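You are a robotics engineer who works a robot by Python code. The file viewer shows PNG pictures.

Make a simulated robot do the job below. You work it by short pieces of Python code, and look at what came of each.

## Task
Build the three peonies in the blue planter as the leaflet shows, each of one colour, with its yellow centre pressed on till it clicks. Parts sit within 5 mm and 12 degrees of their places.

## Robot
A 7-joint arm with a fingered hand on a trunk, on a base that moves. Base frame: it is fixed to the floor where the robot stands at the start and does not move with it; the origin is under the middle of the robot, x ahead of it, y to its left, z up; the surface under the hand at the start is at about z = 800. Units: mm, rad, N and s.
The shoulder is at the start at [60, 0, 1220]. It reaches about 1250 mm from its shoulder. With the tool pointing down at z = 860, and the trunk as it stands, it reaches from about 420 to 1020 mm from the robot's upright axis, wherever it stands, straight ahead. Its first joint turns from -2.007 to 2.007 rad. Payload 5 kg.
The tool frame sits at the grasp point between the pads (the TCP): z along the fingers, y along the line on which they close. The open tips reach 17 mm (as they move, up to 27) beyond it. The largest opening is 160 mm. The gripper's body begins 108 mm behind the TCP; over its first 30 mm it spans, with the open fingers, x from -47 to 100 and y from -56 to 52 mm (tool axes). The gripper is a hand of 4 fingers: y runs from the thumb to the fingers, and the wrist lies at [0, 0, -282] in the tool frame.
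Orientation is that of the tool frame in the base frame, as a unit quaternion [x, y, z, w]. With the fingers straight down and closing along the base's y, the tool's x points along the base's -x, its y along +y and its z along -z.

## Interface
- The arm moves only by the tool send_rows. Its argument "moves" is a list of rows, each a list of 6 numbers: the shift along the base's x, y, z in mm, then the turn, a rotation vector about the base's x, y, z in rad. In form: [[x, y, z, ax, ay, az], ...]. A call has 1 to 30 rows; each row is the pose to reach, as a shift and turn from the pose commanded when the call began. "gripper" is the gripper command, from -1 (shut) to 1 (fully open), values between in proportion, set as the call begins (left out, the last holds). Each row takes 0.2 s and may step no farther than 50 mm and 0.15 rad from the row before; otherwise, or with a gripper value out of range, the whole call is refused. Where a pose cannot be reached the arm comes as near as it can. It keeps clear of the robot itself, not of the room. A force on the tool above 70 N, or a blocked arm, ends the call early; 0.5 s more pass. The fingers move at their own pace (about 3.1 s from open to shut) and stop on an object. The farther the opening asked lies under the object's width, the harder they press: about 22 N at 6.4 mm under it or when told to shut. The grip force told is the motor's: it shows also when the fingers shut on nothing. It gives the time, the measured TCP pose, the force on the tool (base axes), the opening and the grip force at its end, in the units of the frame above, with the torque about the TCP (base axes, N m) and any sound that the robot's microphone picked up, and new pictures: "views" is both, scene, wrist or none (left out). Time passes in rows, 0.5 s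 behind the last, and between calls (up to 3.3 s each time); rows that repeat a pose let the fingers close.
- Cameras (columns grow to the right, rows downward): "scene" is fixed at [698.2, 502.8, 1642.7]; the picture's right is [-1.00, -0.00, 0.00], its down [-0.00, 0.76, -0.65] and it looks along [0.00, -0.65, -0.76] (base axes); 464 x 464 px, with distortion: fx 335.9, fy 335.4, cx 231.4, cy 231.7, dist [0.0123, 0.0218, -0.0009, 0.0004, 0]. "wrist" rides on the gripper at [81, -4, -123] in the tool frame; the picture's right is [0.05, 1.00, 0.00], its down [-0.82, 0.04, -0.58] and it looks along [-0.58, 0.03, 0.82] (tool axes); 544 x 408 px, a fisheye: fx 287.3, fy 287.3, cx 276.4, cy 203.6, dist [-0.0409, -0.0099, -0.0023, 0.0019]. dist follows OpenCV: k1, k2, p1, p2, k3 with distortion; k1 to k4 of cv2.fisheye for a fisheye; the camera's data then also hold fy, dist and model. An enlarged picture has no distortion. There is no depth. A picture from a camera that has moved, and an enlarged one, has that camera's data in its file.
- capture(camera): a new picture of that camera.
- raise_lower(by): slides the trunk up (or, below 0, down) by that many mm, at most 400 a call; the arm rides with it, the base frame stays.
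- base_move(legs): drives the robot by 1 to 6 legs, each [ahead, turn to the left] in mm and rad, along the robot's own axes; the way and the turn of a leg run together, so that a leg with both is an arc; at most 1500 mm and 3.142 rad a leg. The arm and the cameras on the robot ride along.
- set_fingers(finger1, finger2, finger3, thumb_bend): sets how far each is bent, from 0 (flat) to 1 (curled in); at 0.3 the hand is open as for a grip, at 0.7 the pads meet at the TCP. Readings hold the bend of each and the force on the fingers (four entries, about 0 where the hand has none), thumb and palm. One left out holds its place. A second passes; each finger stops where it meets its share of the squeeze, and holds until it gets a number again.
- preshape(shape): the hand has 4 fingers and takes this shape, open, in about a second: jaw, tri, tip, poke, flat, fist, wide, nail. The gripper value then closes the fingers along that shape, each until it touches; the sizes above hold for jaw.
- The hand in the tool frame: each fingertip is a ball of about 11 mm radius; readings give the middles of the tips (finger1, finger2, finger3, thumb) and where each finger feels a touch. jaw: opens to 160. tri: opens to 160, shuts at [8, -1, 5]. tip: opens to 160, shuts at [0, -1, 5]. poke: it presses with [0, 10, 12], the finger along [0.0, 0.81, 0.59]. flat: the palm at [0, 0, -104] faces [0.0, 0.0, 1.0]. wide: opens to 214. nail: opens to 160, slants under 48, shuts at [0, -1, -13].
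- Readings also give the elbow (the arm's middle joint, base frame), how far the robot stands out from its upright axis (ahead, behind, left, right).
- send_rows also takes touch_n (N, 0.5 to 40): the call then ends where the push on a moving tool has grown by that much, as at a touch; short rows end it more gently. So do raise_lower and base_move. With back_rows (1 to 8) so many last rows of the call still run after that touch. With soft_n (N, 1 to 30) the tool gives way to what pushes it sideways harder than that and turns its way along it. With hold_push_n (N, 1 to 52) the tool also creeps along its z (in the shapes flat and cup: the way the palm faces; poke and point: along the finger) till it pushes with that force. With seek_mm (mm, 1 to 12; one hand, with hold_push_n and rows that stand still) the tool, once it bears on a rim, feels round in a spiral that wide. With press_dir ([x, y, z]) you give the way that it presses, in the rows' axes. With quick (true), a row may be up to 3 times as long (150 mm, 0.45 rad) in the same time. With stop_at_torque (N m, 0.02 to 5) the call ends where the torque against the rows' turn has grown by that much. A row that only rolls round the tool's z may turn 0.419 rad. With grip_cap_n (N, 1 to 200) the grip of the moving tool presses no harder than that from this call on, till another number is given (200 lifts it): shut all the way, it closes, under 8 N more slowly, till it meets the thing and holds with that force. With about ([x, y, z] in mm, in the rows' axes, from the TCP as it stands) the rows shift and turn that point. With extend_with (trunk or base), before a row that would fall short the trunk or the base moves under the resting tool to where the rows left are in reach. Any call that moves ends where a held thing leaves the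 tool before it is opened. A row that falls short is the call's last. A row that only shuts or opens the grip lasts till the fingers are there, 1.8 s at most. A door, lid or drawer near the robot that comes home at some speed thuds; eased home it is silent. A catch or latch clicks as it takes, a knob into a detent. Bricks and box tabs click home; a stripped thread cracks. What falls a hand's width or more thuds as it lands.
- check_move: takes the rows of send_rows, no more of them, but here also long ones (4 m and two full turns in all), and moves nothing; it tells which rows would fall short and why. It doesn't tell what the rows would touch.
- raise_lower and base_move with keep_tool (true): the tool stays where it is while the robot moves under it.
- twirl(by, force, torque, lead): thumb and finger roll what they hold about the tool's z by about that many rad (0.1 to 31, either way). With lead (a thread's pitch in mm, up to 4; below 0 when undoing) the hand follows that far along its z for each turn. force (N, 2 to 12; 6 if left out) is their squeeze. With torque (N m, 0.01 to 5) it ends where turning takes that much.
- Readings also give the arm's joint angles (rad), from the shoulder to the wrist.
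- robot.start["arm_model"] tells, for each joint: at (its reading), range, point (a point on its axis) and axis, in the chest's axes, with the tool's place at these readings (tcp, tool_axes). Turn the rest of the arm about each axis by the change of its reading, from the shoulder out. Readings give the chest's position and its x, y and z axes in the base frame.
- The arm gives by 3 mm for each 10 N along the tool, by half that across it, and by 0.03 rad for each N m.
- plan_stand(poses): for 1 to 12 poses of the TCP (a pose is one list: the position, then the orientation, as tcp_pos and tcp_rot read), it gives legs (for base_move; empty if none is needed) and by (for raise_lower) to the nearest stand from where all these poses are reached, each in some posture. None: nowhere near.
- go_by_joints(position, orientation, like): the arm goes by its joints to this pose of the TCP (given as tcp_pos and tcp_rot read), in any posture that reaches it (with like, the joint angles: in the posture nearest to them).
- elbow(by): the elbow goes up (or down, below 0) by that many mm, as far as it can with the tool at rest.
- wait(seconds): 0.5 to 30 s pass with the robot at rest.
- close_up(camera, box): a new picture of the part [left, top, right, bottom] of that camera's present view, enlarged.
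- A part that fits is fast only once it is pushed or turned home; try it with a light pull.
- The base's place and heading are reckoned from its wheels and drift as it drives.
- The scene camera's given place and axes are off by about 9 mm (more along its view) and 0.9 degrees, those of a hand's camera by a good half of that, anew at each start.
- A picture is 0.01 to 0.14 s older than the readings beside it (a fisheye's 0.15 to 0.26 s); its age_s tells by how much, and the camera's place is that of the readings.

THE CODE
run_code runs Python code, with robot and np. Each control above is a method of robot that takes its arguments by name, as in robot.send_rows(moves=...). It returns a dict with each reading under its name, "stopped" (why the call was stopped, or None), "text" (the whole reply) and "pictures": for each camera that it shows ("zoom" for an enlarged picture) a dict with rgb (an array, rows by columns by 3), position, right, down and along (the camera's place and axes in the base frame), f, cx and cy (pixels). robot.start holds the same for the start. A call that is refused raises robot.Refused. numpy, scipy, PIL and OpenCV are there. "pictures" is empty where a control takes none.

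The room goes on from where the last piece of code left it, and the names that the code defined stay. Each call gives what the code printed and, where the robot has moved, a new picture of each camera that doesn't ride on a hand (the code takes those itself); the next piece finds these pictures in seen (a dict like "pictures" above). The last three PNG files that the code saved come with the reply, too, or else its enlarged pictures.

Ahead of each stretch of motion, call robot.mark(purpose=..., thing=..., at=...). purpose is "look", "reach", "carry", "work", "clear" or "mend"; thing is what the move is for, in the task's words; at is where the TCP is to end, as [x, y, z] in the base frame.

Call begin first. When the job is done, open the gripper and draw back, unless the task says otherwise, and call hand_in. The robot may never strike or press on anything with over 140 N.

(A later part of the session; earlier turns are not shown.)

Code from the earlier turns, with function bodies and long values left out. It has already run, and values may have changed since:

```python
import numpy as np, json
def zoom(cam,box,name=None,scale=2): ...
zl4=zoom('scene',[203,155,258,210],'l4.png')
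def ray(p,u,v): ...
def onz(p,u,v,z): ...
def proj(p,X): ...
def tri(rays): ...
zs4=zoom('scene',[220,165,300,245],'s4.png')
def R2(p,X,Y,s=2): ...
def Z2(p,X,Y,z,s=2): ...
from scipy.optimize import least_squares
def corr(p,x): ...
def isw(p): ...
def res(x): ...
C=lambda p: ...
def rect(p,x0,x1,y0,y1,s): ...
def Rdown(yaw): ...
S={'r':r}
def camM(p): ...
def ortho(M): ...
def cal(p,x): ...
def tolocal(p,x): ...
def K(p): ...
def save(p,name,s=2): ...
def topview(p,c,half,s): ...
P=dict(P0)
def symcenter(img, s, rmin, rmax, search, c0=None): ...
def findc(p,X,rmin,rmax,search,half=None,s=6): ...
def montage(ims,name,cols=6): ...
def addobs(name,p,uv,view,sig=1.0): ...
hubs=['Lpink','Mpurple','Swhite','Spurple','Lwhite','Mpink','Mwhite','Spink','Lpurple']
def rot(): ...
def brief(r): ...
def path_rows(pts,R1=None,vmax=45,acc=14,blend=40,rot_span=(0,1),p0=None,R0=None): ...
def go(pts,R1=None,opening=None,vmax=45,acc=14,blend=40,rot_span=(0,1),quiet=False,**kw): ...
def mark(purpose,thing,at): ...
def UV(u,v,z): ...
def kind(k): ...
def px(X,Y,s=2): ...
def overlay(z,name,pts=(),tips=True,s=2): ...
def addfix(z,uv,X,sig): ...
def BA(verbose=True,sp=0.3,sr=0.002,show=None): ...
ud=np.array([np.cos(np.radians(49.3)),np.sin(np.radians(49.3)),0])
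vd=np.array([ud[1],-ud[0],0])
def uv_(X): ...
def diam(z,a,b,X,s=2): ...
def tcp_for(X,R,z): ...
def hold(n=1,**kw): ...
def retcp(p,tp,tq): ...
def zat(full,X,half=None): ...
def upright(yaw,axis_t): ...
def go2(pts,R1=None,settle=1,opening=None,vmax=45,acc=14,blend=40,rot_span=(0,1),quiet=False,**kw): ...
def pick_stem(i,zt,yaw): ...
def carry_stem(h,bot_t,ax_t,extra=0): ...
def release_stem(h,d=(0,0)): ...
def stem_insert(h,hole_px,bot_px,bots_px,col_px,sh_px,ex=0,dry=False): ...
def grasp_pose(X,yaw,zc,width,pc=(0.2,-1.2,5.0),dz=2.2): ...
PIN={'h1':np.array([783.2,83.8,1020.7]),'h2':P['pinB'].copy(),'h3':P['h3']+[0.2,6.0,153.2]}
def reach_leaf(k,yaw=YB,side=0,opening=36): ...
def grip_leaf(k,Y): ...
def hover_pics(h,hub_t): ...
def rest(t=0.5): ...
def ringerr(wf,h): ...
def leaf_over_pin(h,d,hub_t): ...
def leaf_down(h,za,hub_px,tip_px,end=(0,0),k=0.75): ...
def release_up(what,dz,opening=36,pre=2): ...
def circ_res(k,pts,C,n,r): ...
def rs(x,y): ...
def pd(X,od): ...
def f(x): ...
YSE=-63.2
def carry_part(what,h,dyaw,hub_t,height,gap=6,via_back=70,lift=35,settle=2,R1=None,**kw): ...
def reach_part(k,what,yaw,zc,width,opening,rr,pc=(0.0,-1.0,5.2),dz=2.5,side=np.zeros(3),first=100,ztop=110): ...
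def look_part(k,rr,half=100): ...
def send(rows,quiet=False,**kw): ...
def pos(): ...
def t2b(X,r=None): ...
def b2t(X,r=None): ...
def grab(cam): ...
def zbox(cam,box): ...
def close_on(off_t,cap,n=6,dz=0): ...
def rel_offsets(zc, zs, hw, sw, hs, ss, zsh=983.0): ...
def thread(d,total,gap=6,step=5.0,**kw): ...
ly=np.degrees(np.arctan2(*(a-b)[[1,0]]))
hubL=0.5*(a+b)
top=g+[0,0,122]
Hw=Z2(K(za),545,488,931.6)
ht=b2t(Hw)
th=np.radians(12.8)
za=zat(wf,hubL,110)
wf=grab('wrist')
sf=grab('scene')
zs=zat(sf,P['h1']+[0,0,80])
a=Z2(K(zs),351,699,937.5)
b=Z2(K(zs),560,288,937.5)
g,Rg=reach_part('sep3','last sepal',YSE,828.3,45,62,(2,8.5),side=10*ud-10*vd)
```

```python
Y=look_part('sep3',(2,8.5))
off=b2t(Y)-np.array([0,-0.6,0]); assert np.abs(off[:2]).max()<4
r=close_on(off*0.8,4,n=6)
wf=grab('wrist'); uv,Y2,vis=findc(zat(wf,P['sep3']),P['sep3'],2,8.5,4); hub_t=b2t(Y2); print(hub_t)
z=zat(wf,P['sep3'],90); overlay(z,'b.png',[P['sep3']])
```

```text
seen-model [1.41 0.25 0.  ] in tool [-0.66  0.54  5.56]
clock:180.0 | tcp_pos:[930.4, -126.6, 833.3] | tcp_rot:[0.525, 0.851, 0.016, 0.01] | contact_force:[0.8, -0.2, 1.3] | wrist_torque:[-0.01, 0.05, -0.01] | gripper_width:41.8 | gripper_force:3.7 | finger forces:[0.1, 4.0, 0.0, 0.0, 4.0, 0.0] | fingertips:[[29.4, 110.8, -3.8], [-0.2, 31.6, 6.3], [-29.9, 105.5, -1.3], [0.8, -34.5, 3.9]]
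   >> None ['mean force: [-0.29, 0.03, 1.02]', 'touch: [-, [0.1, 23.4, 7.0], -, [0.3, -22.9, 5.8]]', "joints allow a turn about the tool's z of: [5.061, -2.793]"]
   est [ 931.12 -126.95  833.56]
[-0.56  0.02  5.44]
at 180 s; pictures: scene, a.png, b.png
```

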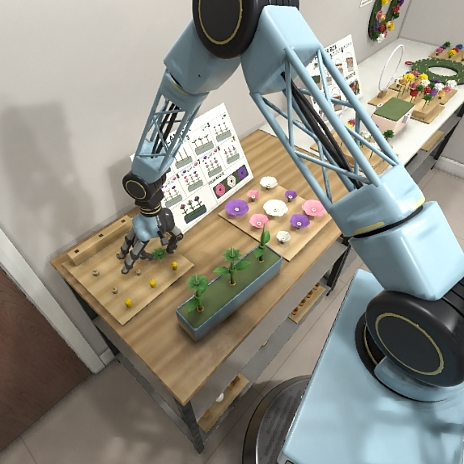

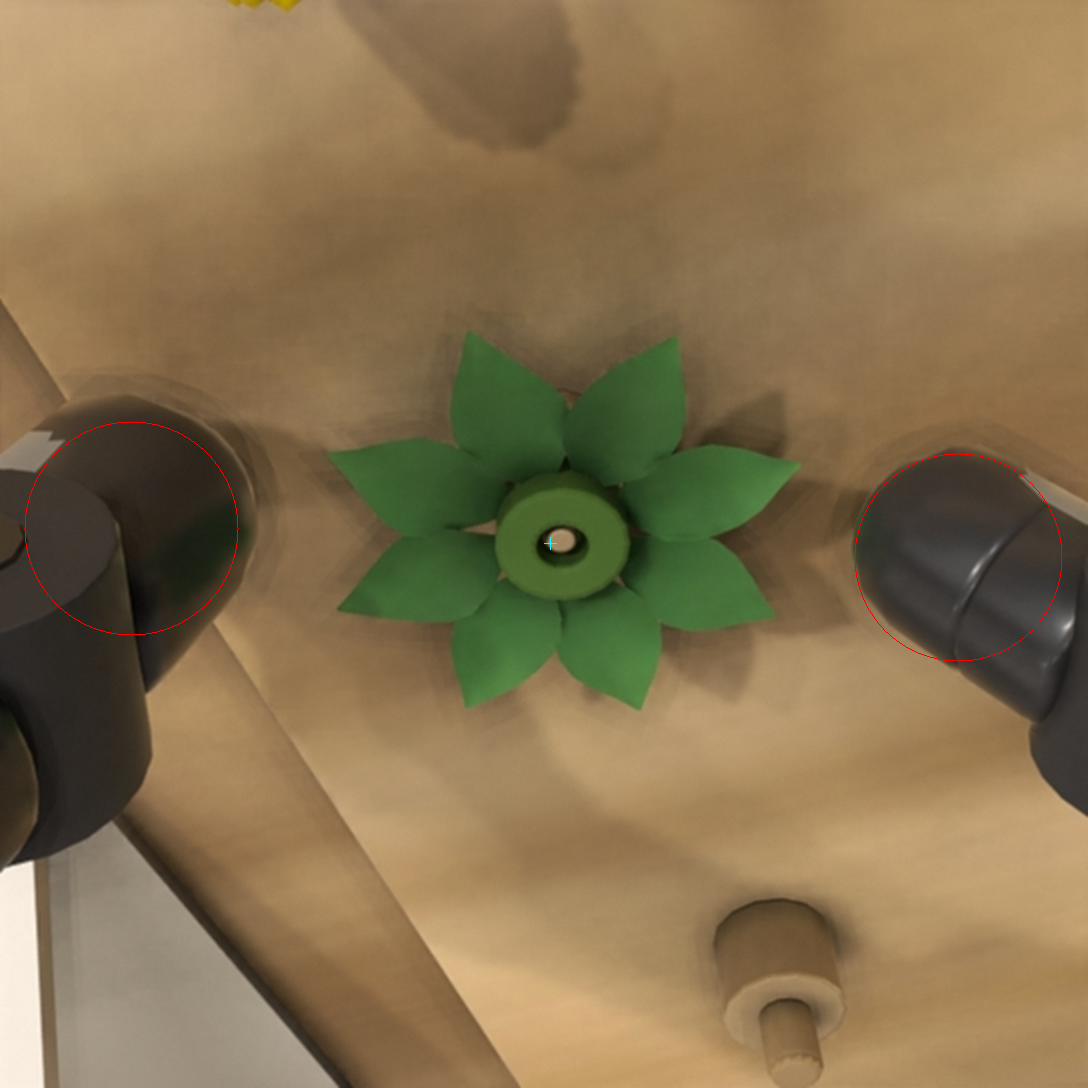

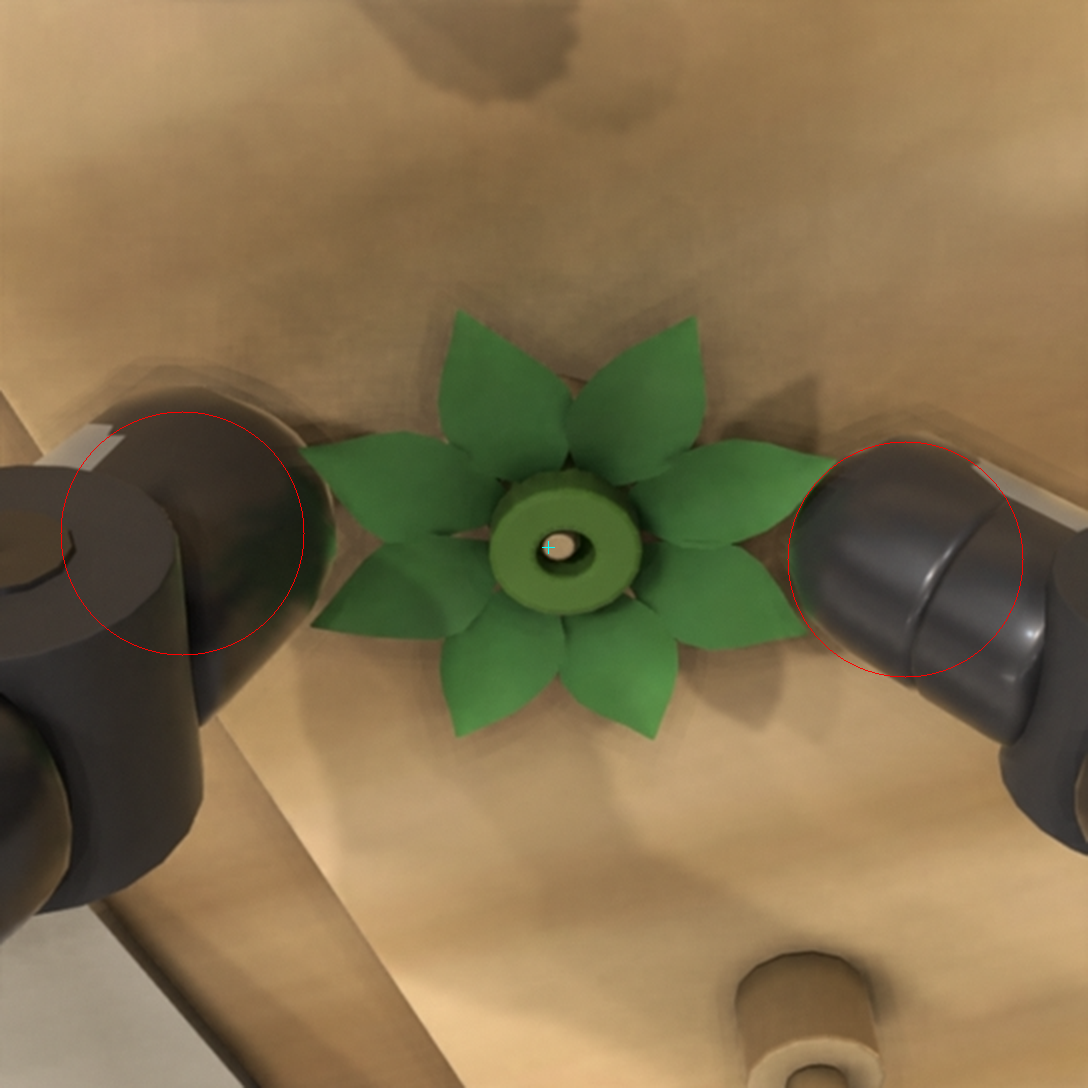

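```python
r=send([[0,0,-1.3,0,0,0]])
hub_t=hub_t-[0,0,1.0]
r=carry_part('last sepal onto the right pin','h3',-49.5,hub_t,7,gap=6)
```

```text
clock:180.7 | tcp_pos:[930.9, -127.0, 833.1] | tcp_rot:[0.526, 0.85, 0.016, 0.008] | contact_force:[-0.4, 0.6, 1.8] | wrist_torque:[-0.02, -0.01, 0.0] | gripper_width:41.5 | gripper_force:4.3 | finger forces:[0.0, 3.9, 0.1, 0.0, 4.6, 0.0] | fingertips:[[29.4, 110.8, -3.8], [-0.2, 31.6, 6.3], [-29.9, 105.5, -1.3], [0.8, -34.5, 3.9]]
   >> None ['touch: [-, [0.1, 23.6, 7.4], -, [0.0, -23.8, 6.0]]', "joints allow a turn about the tool's z of: [5.061, -2.793]"]
   est [ 931.05 -126.97  832.51]
clock:184.4 | tcp_pos:[620.7, -78.6, 1039.2] | tcp_rot:[0.833, 0.553, 0.008, 0.014] | contact_force:[-1.1, 0.0, -0.8] | wrist_torque:[-0.05, -0.02, 0.01] | gripper_width:41.4 | gripper_force:4.3 | finger forces:[0.1, 3.5, 0.1, 0.0, 3.7, 0.1] | fingertips:[[29.4, 110.8, -3.8], [-0.2, 31.6, 6.3], [-29.9, 105.5, -1.3], [-0.3, -33.0, 3.2]]
   >> None ['mean force: [0.13, 0.31, -0.37]', 'touch: [-, [-0.2, 23.5, 8.0], -, [0.9, -23.3, 6.0]]', "joints allow a turn about the tool's z of: [4.712, -3.491]"]
   est [ 620.84  -78.47 1038.38]
at 184 s; pictures: scene
```

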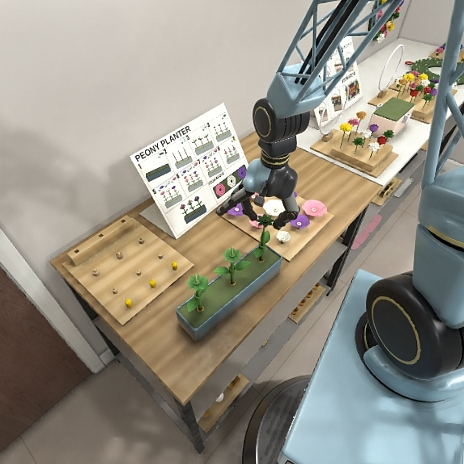

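```python
wf,sf,za,zs=hover_pics('h3',hub_t)
zc=zat(wf,t2b(hub_t),60); overlay(zc,'a.png',[t2b(hub_t),PIN['h3']-[0,0,37.7]],tips=False)
```

```text
at 184 s; pictures: b.png, a.png
```

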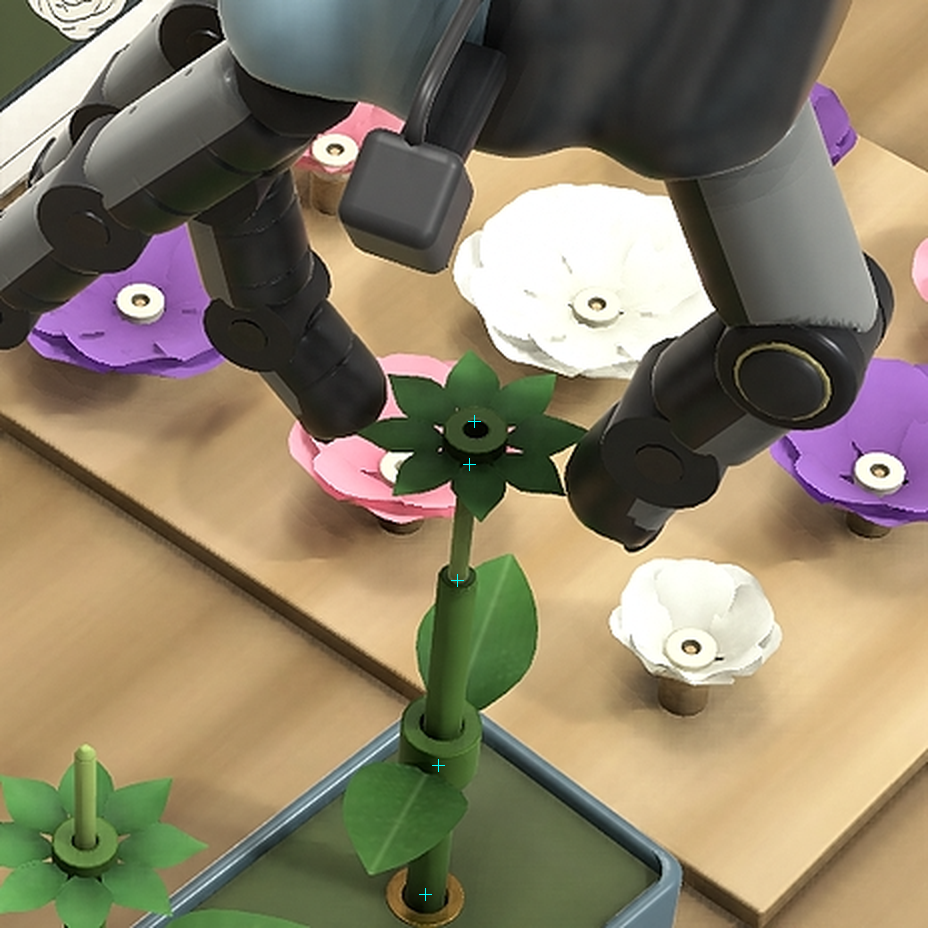

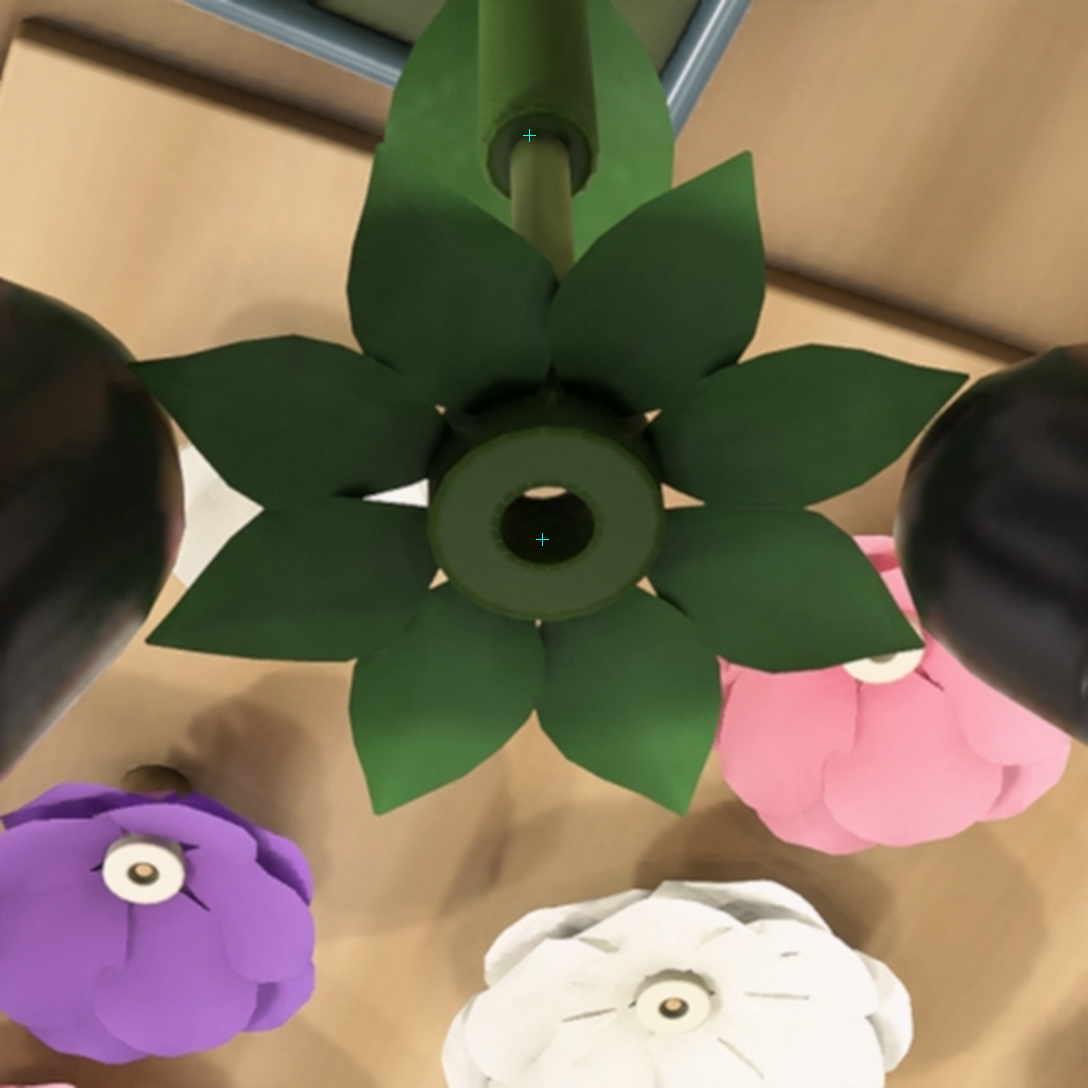

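```python
hub_t=hub_t+[0,0,1.3]
d,zh_=rel_offsets(zc,zs,(547,526),(540,158),(476,429),(457,580))
r=thread(d,zh_-990.5)
wf=grab('wrist'); zc=zat(wf,t2b(hub_t),70); overlay(zc,'c.png',[t2b(hub_t),PIN['h3']],tips=False); print(t2b(hub_t))
```

```text
stem [620.84 -78.77 983.  ] wrist-scene [ 0.16 -2.23  0.  ] hub tri [ 620.71  -76.47 1033.7 ] [0.43 0.43] model z 1032.6426801384505
[ -0.15  -2.2  -50.17] [  0.57  -1.48 -50.17]
clock:188.1 | tcp_pos:[622.0, -80.6, 996.0] | tcp_rot:[0.833, 0.553, 0.008, 0.014] | contact_force:[0.0, -0.5, 3.3] | wrist_torque:[0.06, -0.01, -0.01] | gripper_width:41.4 | gripper_force:4.1 | finger forces:[0.1, 4.6, 0.0, 0.0, 4.4, 0.1] | fingertips:[[29.4, 110.8, -3.8], [-0.2, 31.6, 6.3], [-29.9, 105.5, -1.3], [-0.3, -33.0, 3.2]]
   >> None ['touch: [-, [0.6, 22.6, 6.0], -, [0.4, -23.3, 5.3]]', "joints allow a turn about the tool's z of: [4.712, -3.491]"]
   est [621.33 -80.4  995.79]
[621.29 -81.   990.06]
at 188 s; pictures: scene, c.png
```

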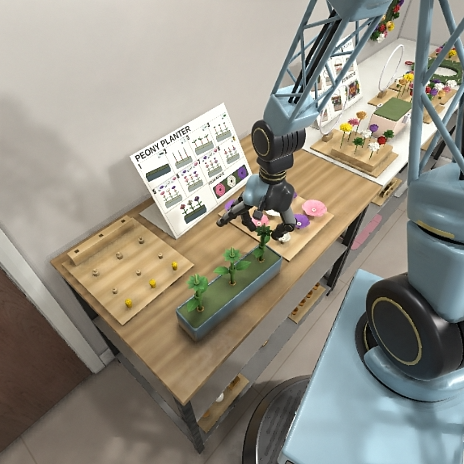

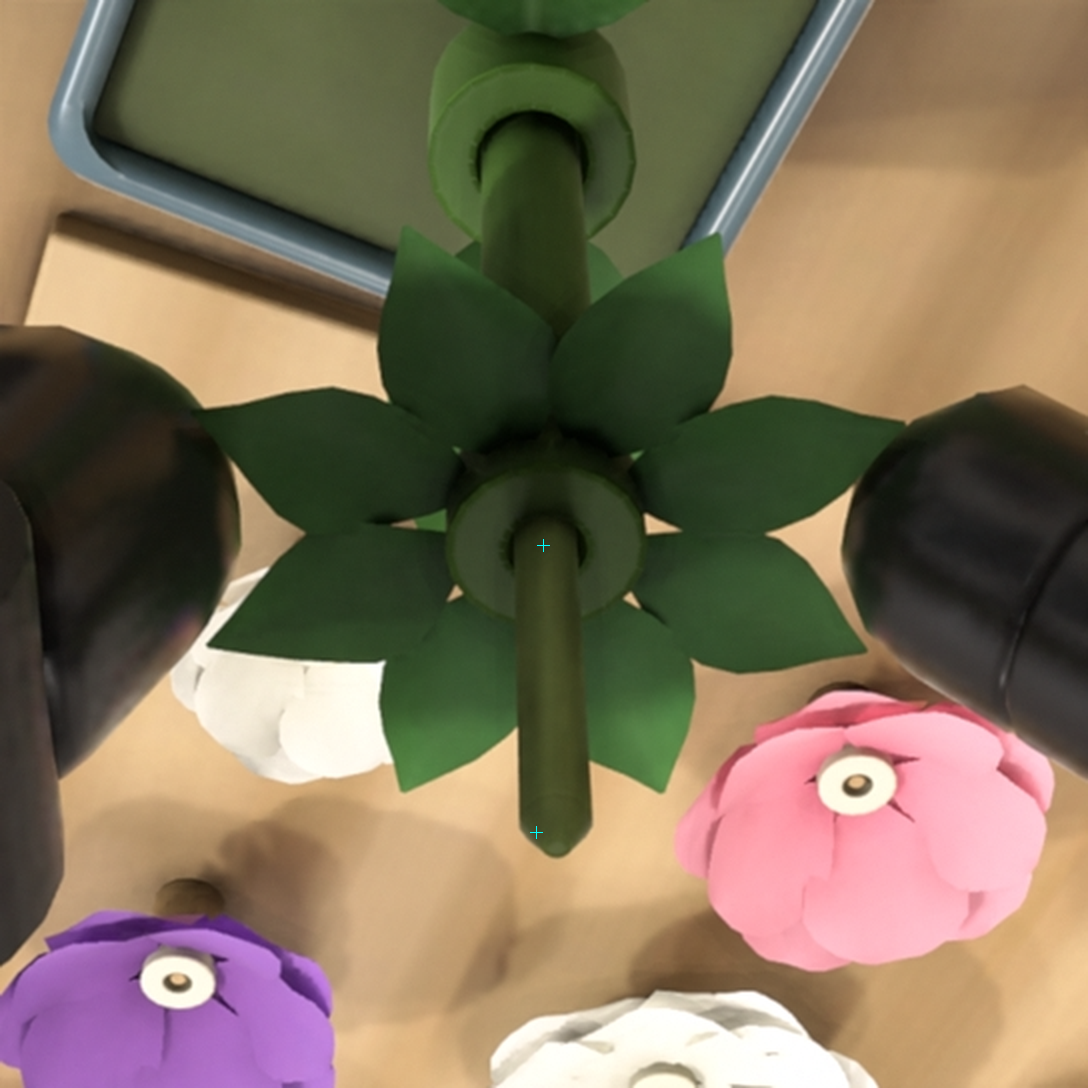

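```python
mark('clear','last sepal',pos()+[0,0,54])
r=send([[0,0,zz,0,0,0] for zz in (0.8,1.2,2,7,19,35,48,54)],gripper=66/80-1)
wf=grab('wrist'); sf=grab('scene'); save(wf,'w.png')
zL=zat(wf,P['Lpurple']+[0,0,10],46); save(zL,'a.png')
zM=zat(wf,P['Lwhite']+[0,0,10],70); save(zM,'b.png')
```

```text
clock:191.2 | tcp_pos:[621.0, -80.7, 1048.9] | tcp_rot:[0.834, 0.552, 0.008, 0.014] | contact_force:[0.4, -0.5, -0.5] | wrist_torque:[-0.01, -0.01, 0.02] | gripper_width:65.2 | gripper_force:0.0 | finger forces:[0.0, 0.0, 0.1, 0.0, 0.0, 0.0] | fingertips:[[30.3, 125.5, -14.8], [-0.1, 42.5, 5.4], [-30.5, 122.8, -13.0], [0.3, -45.2, 3.3]]
   >> None ["joints allow a turn about the tool's z of: [4.712, -3.491]"]
   est [ 621.23  -80.49 1049.53]
at 191 s; pictures: scene, w.png, a.png, b.png
```

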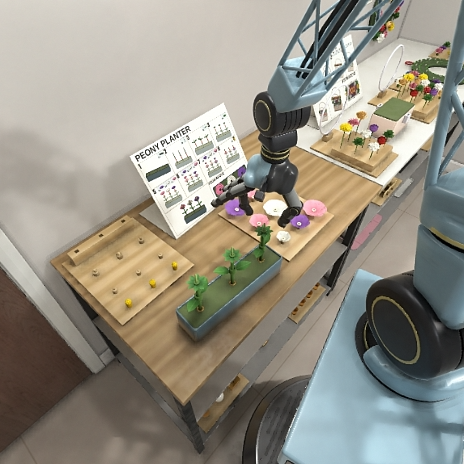

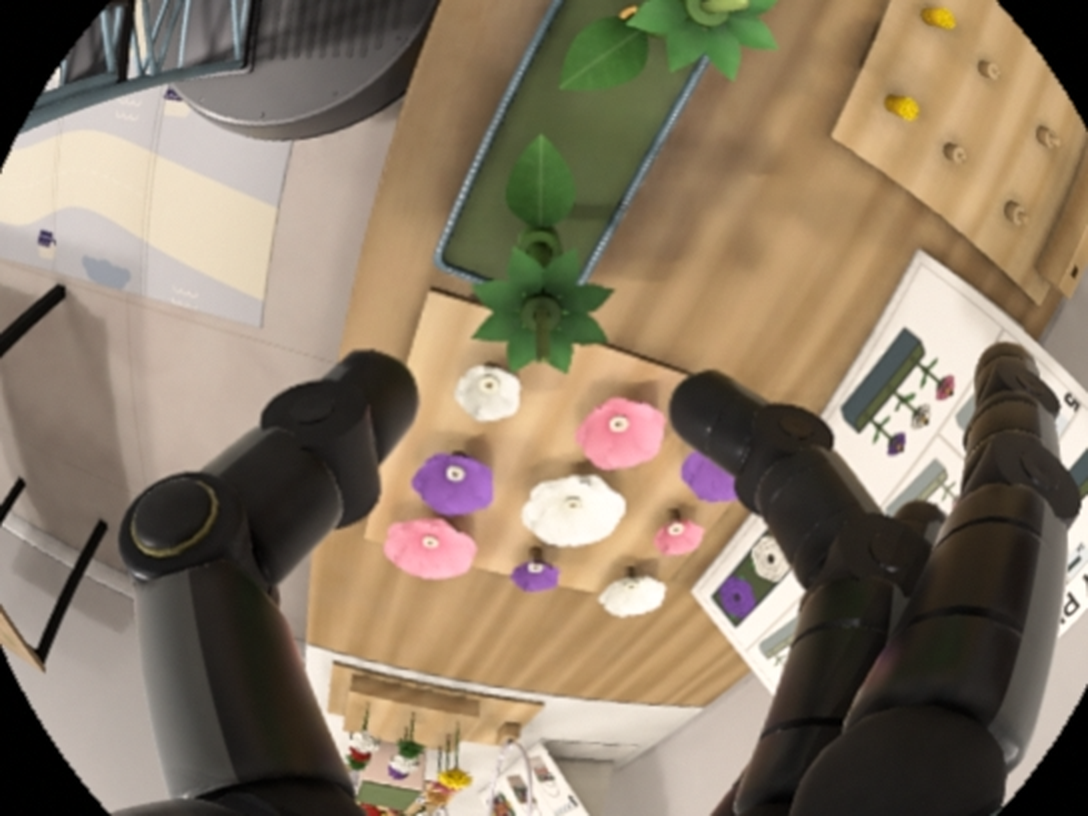

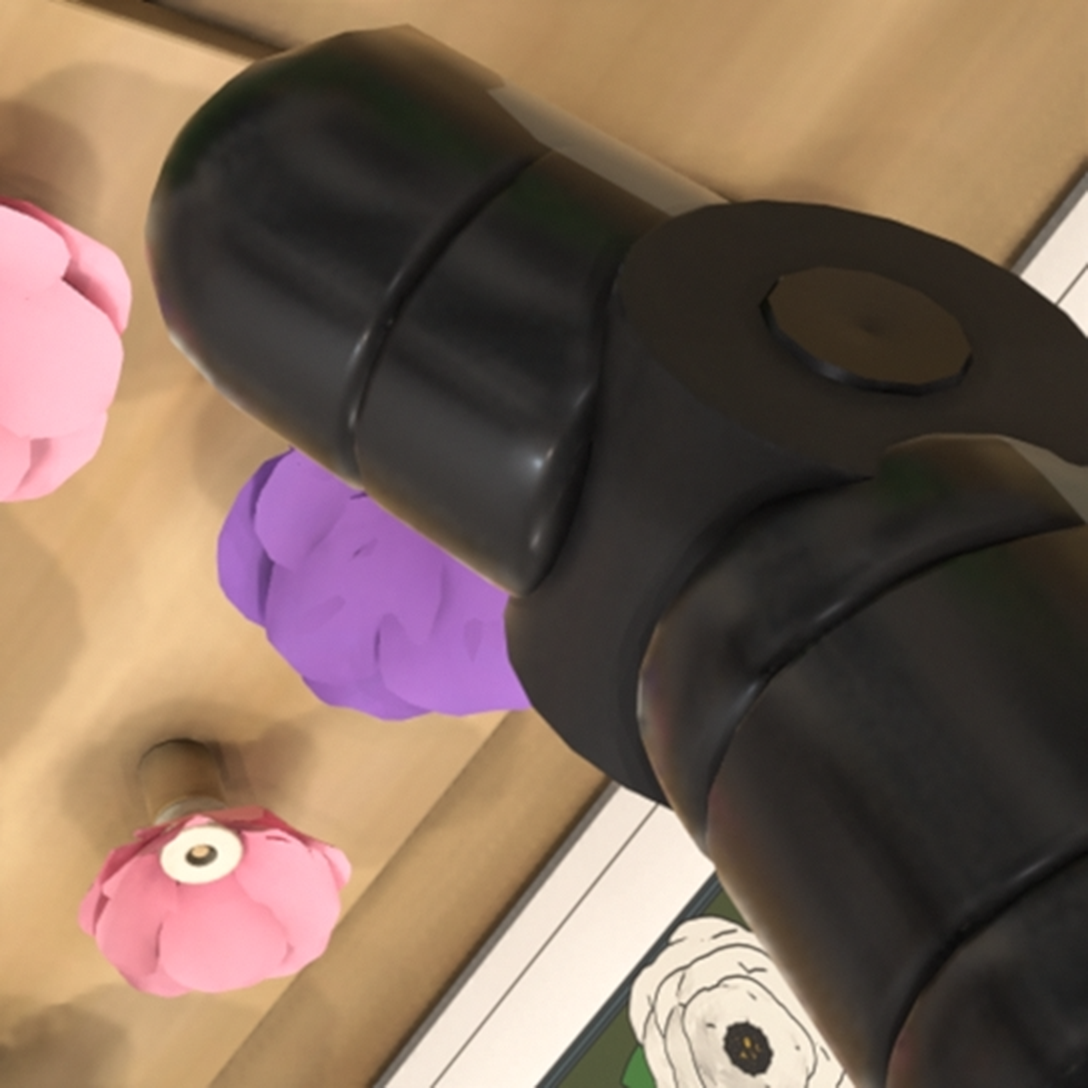

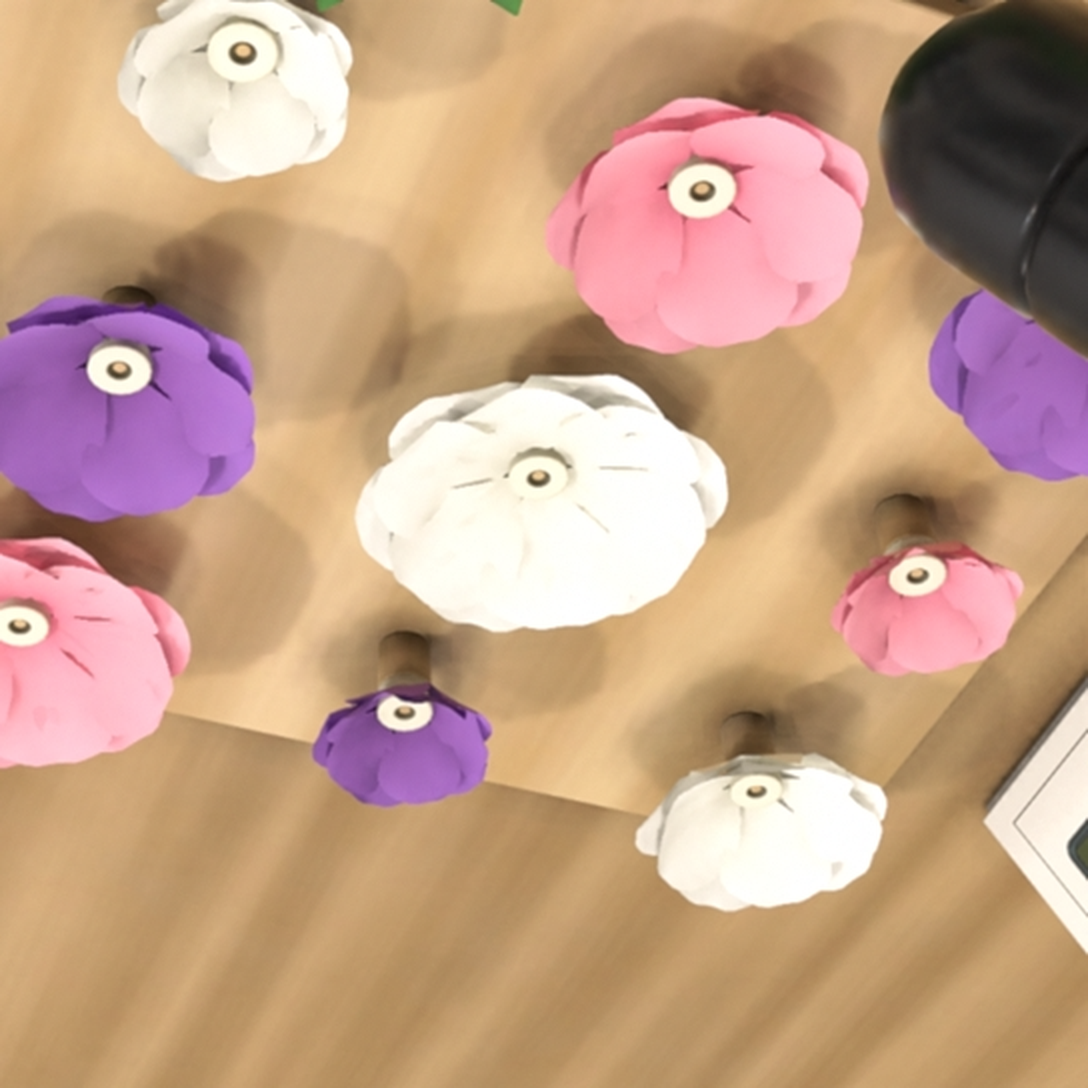

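```python
def rimfit(z,k,hubpx,pts):
    kk=K(z); c=Z2(kk,*hubpx,P[k][2])
    def f(x): return [np.linalg.norm((Z2(kk,*a,c[2]+x[0])-c)[:2])-x[1] for a in pts]
    s=least_squares(f,[12,30]); return s.x.round(1),np.round(s.fun,1),(c-P[k]).round(1)
print('M inner',rimfit(zM,'Mpink',(702,189),[(745,121),(712,346),(578,268),(860,232),(625,143)]))
print('M outer',rimfit(zM,'Mpink',(702,189),[(548,232),(690,97),(860,165),(812,322),(655,351)]))
print('L inner',rimfit(zM,'Lwhite',(538,477),[(535,388),(560,628),(385,480),(705,520),(655,420),(420,595)]))
print('L outer',rimfit(zM,'Lwhite',(538,477),[(356,515),(727,490),(610,375),(415,403),(500,631),(650,597)]))
print('S inner',rimfit(zM,'Spink',(917,575),[(935,549),(930,672),(848,635),(1015,615)]))
print('S outer',rimfit(zM,'Spink',(917,575),[(832,618),(1022,585),(890,675),(960,543)]))
print('S outer w',rimfit(zM,'Swhite',(243,51),[(118,85),(352,48),(215,181),(325,158)]))
print('L scene',rimfit(zs4,'Lpurple',(194,513),[(53,485),(337,500),(170,397),(255,584),(110,575),(280,412)]))
print('M scene',rimfit(zs4,'Mpink',(452,675),[(340,650),(571,662),(410,567),(505,572),(430,725)]))
for k in hubs: print(k,uv_(P[k]).round(1))
print(uv_(P['h3']))
X,e=tri([R2(K(zM),985,822),R2(K(zl4),851,378)]); print('leaflet BR',uv_(X),e)
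```

```text
M inner (array([15.9, 29.4]), array([-0.5,  0.3, -1.4,  0.7,  0.9]), array([ 0.8, -1.7,  0. ]))
M outer (array([14.4, 33.5]), array([-0.3,  0.6, -0.6,  0.4, -0. ]), array([ 0.8, -1.7,  0. ]))
L inner (array([12. , 38.2]), array([ 1.1,  0.7, -0.8, -0.5, -0.3, -0.2]), array([ 0.6, -2.2,  0. ]))
L outer (array([ 9. , 42.6]), array([-0.4,  0.1, -0.4,  0.6,  0.9, -0.9]), array([ 0.6, -2.2,  0. ]))
S inner (array([11.8, 21.4]), array([ 0.7,  0.8, -1.6,  0.1]), array([ 0.9, -2.5,  0. ]))
S outer (array([11.5, 23.4]), array([-0.6, -0.3,  0.3,  0.5]), array([ 0.9, -2.5,  0. ]))
S outer w (array([12.5, 23.4]), array([-0.2,  0.1,  0. ,  0.1]), array([ 0.7, -1.6,  0. ]))
L scene (array([ 9. , 42.8]), array([-0.4, -0.1, -0.6, -0.2,  0.4,  0.9]), array([0.1, 0.2, 0. ]))
M scene (array([13.2, 33.2]), array([-0.1,  0.5, -0.2, -0. , -0.2]), array([ 0., -0.,  0.]))
Lpink [ 28.9 535.5 828.7]
Mpurple [117.8 536.4 828.6]
Swhite [206.8 537.3 828.7]
Spurple [ 27.8 635.5 828.6]
Lwhite [116.9 636.4 828.7]
Mpink [205.8 637.3 828.6]
Mwhite [ 27.  735.5 828.6]
Spink [115.9 736.4 828.6]
Lpurple [204.9 737.3 828.7]
[345.43 521.79 867.39]
leaflet BR [ 26.15 808.68 823.37] [0.3735366105767069, 0.373536610576696]
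at 191 s; pictures: none, as the robot has not moved
```

```python
GEO={'L':dict(r=42.7,zr=9.3,top=13,op=98,w=80),'M':dict(r=33.4,zr=13.8,top=17,op=78,w=61),'S':dict(r=23.4,zr=11.8,top=14,op=58,w=43)}
def chain(pts,r,n=5):
    out=[]
    for a,b in zip(pts[:-1],pts[1:]):
        for t in np.linspace(0,1,n): out.append(list(np.array(a)*(1-t)+np.array(b)*t)+[r])
    return out
def hand_spheres(op,idle):
    h=op/2+11; sp=[]
    sp+=chain([(0,h,6),(0,0.75*h+26,-13),(0,0.35*h+48,-45),(0,35,-100)],12)
    sp+=chain([(0,-h-2,4),(0,-0.8*h-19,-17),(0,-0.55*h-47,-56),(0,-45,-105)],13.5)
    for x in(-30,30):
        if idle==0: sp+=chain([(x,125,-15),(x,35,-100)],12,10)
        else: sp+=chain([(x,105,-1),(x,90,-22),(x,70,-50),(x,35,-100)],12)
    sp+=[[x,y,-125,22] for x in(-28,0,28) for y in(-35,0,32)]+[[86,-3,-116,21],[60,-3,-125,12]]
    return np.array(sp,float)
def clearance(tcp,R,sp,present,flow={}):
    X=tcp+R.apply(sp[:,:3]); r=sp[:,3]; res={}
    def cyl(c,rad,z0,z1):
        dr=np.linalg.norm(X[:,:2]-c[:2],axis=1)-rad; dz=np.maximum(z0-X[:,2],X[:,2]-z1)
        return (np.hypot(np.maximum(dr,0),np.maximum(dz,0))+np.minimum(np.maximum(dr,dz),0)-r).min()
    for k in present: G=GEO[k[0]]; res[k]=cyl(P[k],G['r'],828,P[k][2]+G['top'])
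    for k in hubs:
        if k not in present: res['peg'+k]=cyl(P[k],7.5,808,828)
    u,v,z=X@ud,X@vd,X[:,2]
    vb=818-(u-26)*12/402; dist=-((v-vb)*0.861-(z-806)*0.508)   # in front of the leaflet's face
    m=(u>15-r)&(u<432+r); res['leaflet']=(dist-r)[m].min() if m.any() else 99
    a=np.array([np.cos(np.radians(44.9)),np.sin(np.radians(44.9)),0]); b=np.array([a[1],-a[0],0]); D=X-P['h2']
    q=np.stack([np.abs(D@a)-168,np.abs(D@b)-43,z-873],1); res['planter']=(np.linalg.norm(np.maximum(q,0),axis=1)-r).min()
    for h,rad in flow.items():
        res['fl'+h]=min(cyl(P[h],rad,985,1030),cyl(P[h],52,918,942))
    k=min(res,key=res.get); return res[k],k
def pick_table(k,present):
    G=GEO[k[0]]; out=[]
    for yaw in range(-170,95,5):
        g,R=grasp_pose(P[k],yaw,P[k][2]+G['zr'],G['w'],pc=(0,-1,5.2),dz=2.5)
        others=[a for a in present if a!=k]; fl={h:43 for h in('h1','h2','h3')}
        c=min([clearance(g+[0,0,dz],R,hand_spheres(op,idle),others,fl) for op,idle in((G['op'],0),(G['w'],1)) for dz in(0,40,80,120,160)])
        out.append((yaw,round(c[0]),c[1]))
    return out
present=list(hubs)
for k in ['Lpink','Lwhite','Lpurple','Mpink','Mwhite','Mpurple','Spink','Swhite','Spurple']:
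    print(k,' '.join(f"{y}:{c}" for y,c,n in pick_table(k,present) if c>=3)); present.remove(k)
```

```text
Lpink -170:7 5:8 10:15 15:22 20:17 25:12 30:8 35:5 60:3 65:7 70:10 75:15 80:17 85:15 90:15
Lwhite 5:3
Lpurple -70:3 -65:4 -15:6 -10:11 -5:17 0:13 5:5
Mpink -170:4 -145:3 -140:10 -135:11 -130:10 -125:11 -120:12 -115:12 -110:13 -105:16 -100:21 -95:24 -90:24 -85:24 -80:24 -75:24 -70:24 -65:24 -60:24 -55:23 -50:21 -45:20 -40:20 -35:12 -30:3
Mwhite -170:24 -165:22 -75:5 -5:8 0:14 5:18 10:10 85:6 90:13
Mpurple -170:4 -145:3 -140:10 -135:17 -130:20 -125:15 -120:12 -115:12 -110:13 -105:16 -100:19 -95:23 -90:24 -85:17 -80:11 -75:5 -5:8 0:14 5:21 10:24 15:24 20:24 25:24 30:24 35:24 40:24 45:24 50:24 55:24 60:24 65:24 70:24 75:24 80:24 85:24 90:24
Spink -70:9 -65:15 -60:15 -55:15 -50:15 -45:15 -40:15 -35:15 -30:15 -25:14 -20:15 -15:15 -10:15 -5:15 0:15 5:15 10:15 15:15 20:15 25:13 30:11 35:11 40:12 45:15 50:15 55:14 60:6 90:7
Swhite -170:15 -165:15 -160:13 -155:8 -150:3 -105:5 -100:10 -95:15 -90:10 -85:3 20:5 25:14 30:15 35:15 40:15 45:15 50:15 55:15 60:15 65:15 70:15 75:15 80:15 85:15 90:15
Spurple -170:15 -165:15 -160:15 -155:13 -150:11 -145:11 -140:12 -135:15 -130:15 -125:14 -120:11 -115:11 -110:12 -105:15 -100:15 -95:15 -90:15 -85:15 -80:15 -75:15 -70:15 -65:15 -60:15 -55:14 -50:15 -45:15 -40:15 -35:15 -30:15 -25:14 -20:15 -15:15 -10:15 -5:15 0:15 5:15 10:15 15:15 20:15 25:13 30:11 35:11 40:12 45:15 50:15 55:14 60:11 65:11 70:12 75:15 80:15 85:15 90:15
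at 191 s; pictures: none, as the robot has not moved
```

```python
def pick_table(k,present,rng=range(-215,60,5)):
    G=GEO[k[0]]; out=[]
    for yaw in rng:
        g,R=grasp_pose(P[k],yaw,P[k][2]+G['zr'],G['w'],pc=(0,-1,5.2),dz=2.5)
        others=[a for a in present if a!=k]; fl={h:43 for h in('h1','h2','h3')}
        c=min([clearance(g+[0,0,dz],R,hand_spheres(op,idle),others,fl) for op,idle in((G['op'],0),(G['w'],1)) for dz in(0,40,80,120,160)])
        out.append((yaw,round(c[0]),c[1]))
    return out
present=list(hubs)
for k in ['Lpink','Lpurple','Lwhite','Mpink','Mpurple','Mwhite','Spink','Swhite','Spurple']:
    print(k,' '.join(f"{y}:{c}" for y,c,n in pick_table(k,present) if c>=6)); present.remove(k)
def place_table(sz,h,seat,nb):
    G=GEO[sz]; out=[]
    for yaw in range(-190,40,5):
        g,R=grasp_pose(P[h],yaw,seat+G['zr'],G['w'],pc=(0,-1,5.2),dz=2.5); best=99
        for op,idle in((G['op'],0),(G['w'],1)):
            sp=hand_spheres(op,idle); X=g+R.apply(sp[:,:3])
            for o in('h1','h2','h3'):
                if o==h: continue
                dr=np.linalg.norm(X[:,:2]-P[o][:2],axis=1)-43; dz=X[:,2]-nb
                best=min(best,(np.hypot(np.maximum(dr,0),np.maximum(dz,0))-sp[:,3]).min())
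        out.append((yaw,round(best)))
    return out
for sz,seat,nb in(('L',998,1012),('M',1008,1022),('S',1020,1026)):
    for h in('h1','h2','h3'): print(sz,h,' '.join(f"{y}:{c}" for y,c in place_table(sz,h,seat,nb) if c>=6))
```

```text
Lpink -185:6 -180:12 -175:15 -170:7 5:8 10:15 15:22 20:17 25:12 30:8
Lpurple -15:6 -10:11 -5:17 0:13
Lwhite -90:11
Mpink -215:19 -210:16 -205:8 -140:10 -135:11 -130:10 -125:11 -120:12 -115:12 -110:13 -105:16 -100:21 -95:24 -90:24 -85:24 -80:24 -75:24 -70:24 -65:24 -60:24 -55:23 -50:21 -45:20 -40:20 -35:12
Mpurple -140:10 -135:17 -130:20 -125:15 -120:12 -115:12 -110:13 -105:16 -100:19 -95:23 -90:24 -85:17 -80:11 -5:8 0:14 5:21 10:24 15:24 20:24 25:24 30:24 35:24 40:24 45:24 50:24 55:24
Mwhite -200:8 -195:11 -190:15 -185:19 -180:24 -175:24 -170:24 -165:22 -5:8 0:14 5:18 10:10
Spink -215:15 -210:15 -205:14 -200:15 -195:15 -190:11 -70:9 -65:15 -60:15 -55:15 -50:15 -45:15 -40:15 -35:15 -30:15 -25:14 -20:15 -15:15 -10:15 -5:15 0:15 5:15 10:15 15:15 20:15 25:13 30:11 35:11 40:12 45:15 50:15 55:14
Swhite -205:6 -200:8 -195:11 -190:15 -185:15 -180:15 -175:15 -170:15 -165:15 -160:13 -155:8 -100:10 -95:15 -90:10 25:14 30:15 35:15 40:15 45:15 50:15 55:15
Spurple -215:15 -210:15 -205:15 -200:15 -195:15 -190:15 -185:15 -180:15 -175:15 -170:15 -165:15 -160:15 -155:13 -150:11 -145:11 -140:12 -135:15 -130:15 -125:14 -120:11 -115:11 -110:12 -105:15 -100:15 -95:15 -90:15 -85:15 -80:15 -75:15 -70:15 -65:15 -60:15 -55:14 -50:15 -45:15 -40:15 -35:15 -30:15 -25:14 -20:15 -15:15 -10:15 -5:15 0:15 5:15 10:15 15:15 20:15 25:13 30:11 35:11 40:12 45:15 50:15 55:14
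L h1 -175:12 -170:20 -165:29 -160:37 -155:44 -150:52 -145:59 -140:65 -135:70 -130:65 -125:61 -120:57 -115:52 -110:48 -105:43 -100:38 -95:32 -90:27 -85:22 -80:16 -75:12 -70:7 -20:8 -15:12 -10:17 -5:22 0:27 5:33 10:38 15:43 20:48 25:53 30:57 35:61
L h2 -175:12 -170:20 -165:29 -160:37 -155:44 -150:52 -145:58 -140:65 -135:70 -130:65 -125:58 -120:51 -115:44 -110:36 -105:28 -100:20 -95:11 5:12 10:20 15:29 20:37 25:44 30:52 35:59
L h3 -190:17 -185:22 -180:27 -175:33 -170:38 -165:43 -160:48 -155:52 -150:57 -145:61 -140:66 -135:70 -130:65 -125:58 -120:51 -115:44 -110:36 -105:28 -100:20 -95:11 5:12 10:20 15:29 20:37 25:44 30:52 35:58
M h1 -175:13 -170:22 -165:30 -160:38 -155:46 -150:54 -145:61 -140:64 -135:66 -130:62 -125:59 -120:55 -115:51 -110:48 -105:43 -100:39 -95:34 -90:30 -85:25 -80:21 -75:18 -70:14 -65:12 -60:9 -55:8 -50:6 -45:6 -40:7 -35:8 -30:9 -25:12 -20:15 -15:18 -10:22 -5:26 0:30 5:34 10:39 15:44 20:48 25:52 30:55 35:59
M h2 -175:13 -170:22 -165:30 -160:38 -155:46 -150:54 -145:59 -140:63 -135:66 -130:62 -125:59 -120:53 -115:46 -110:38 -105:30 -100:21 -95:13 5:13 10:22 15:30 20:38 25:46 30:54 35:59
M h3 -190:22 -185:26 -180:30 -175:34 -170:39 -165:43 -160:48 -155:52 -150:55 -145:59 -140:63 -135:66 -130:64 -125:60 -120:53 -115:46 -110:38 -105:30 -100:21 -95:13 5:13 10:22 15:30 20:38 25:46 30:54 35:61
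S h1 -180:9 -175:17 -170:25 -165:33 -160:41 -155:49 -150:56 -145:59 -140:62 -135:63 -130:61 -125:58 -120:55 -115:52 -110:48 -105:45 -100:41 -95:38 -90:34 -85:31 -80:28 -75:25 -70:23 -65:21 -60:19 -55:18 -50:17 -45:17 -40:17 -35:18 -30:19 -25:21 -20:23 -15:25 -10:28 -5:31 0:35 5:38 10:41 15:45 20:48 25:52 30:55 35:58
S h2 -180:9 -175:17 -170:25 -165:33 -160:41 -155:49 -150:55 -145:58 -140:61 -135:63 -130:61 -125:58 -120:55 -115:48 -110:40 -105:32 -100:24 -95:16 -90:9 0:9 5:17 10:25 15:33 20:41 25:49 30:55 35:58
S h3 -190:28 -185:31 -180:35 -175:38 -170:41 -165:45 -160:48 -155:52 -150:55 -145:58 -140:61 -135:64 -130:62 -125:59 -120:56 -115:48 -110:40 -105:32 -100:24 -95:16 -90:9 0:9 5:17 10:25 15:33 20:41 25:49 30:56 35:59
at 191 s; pictures: none, as the robot has not moved
```

```python
def reach_ring(k,what,yaw,dzc=0,**kw):
    G=GEO[k[0]]
    return reach_part(k,what,yaw,P[k][2]+G['zr']+dzc,G['w'],G['op'],(2,9.5),**kw)
g,Rg=reach_ring('Lpink','large pink petal ring',-176,ztop=120)
print(S['r']['joint angles'])
```

```text
clock:195.1 | tcp_pos:[424.2, -329.0, 842.0] | tcp_rot:[0.999, 0.036, 0.001, 0.013] | contact_force:[-0.4, -0.9, 0.6] | wrist_torque:[0.01, -0.01, 0.0] | gripper_width:95.0 | gripper_force:0.3 | finger forces:[0.0, 0.0, 0.0, 0.0, 0.0, 0.0] | fingertips:[[30.3, 125.5, -14.8], [-0.2, 59.4, 5.5], [-29.6, 122.2, -13.0], [0.0, -61.3, 4.0]]
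   >> None ['mean force: [0.1, -0.03, 0.07]', "joints allow a turn about the tool's z of: [4.014, -3.84]"]
   est [ 424.7  -328.43  842.85]
[0.993, 0.805, -0.061, 1.948, 0.173, 0.361, -0.211]
at 195 s; pictures: scene
```

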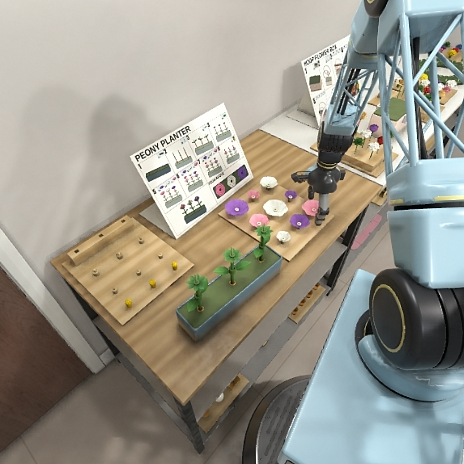

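```python
Y=look_part('Lpink',(2,9.5),half=140)
sf=grab('scene'); zs=zat(sf,P['Lpink']+[0,0,20]); overlay(zs,'b.png',[P['Lpink']])
```

```text
seen-model [ 0.75 -1.77  0.  ] in tool [ 0.84  0.35 14.17]
at 195 s; pictures: a.png, b.png
```

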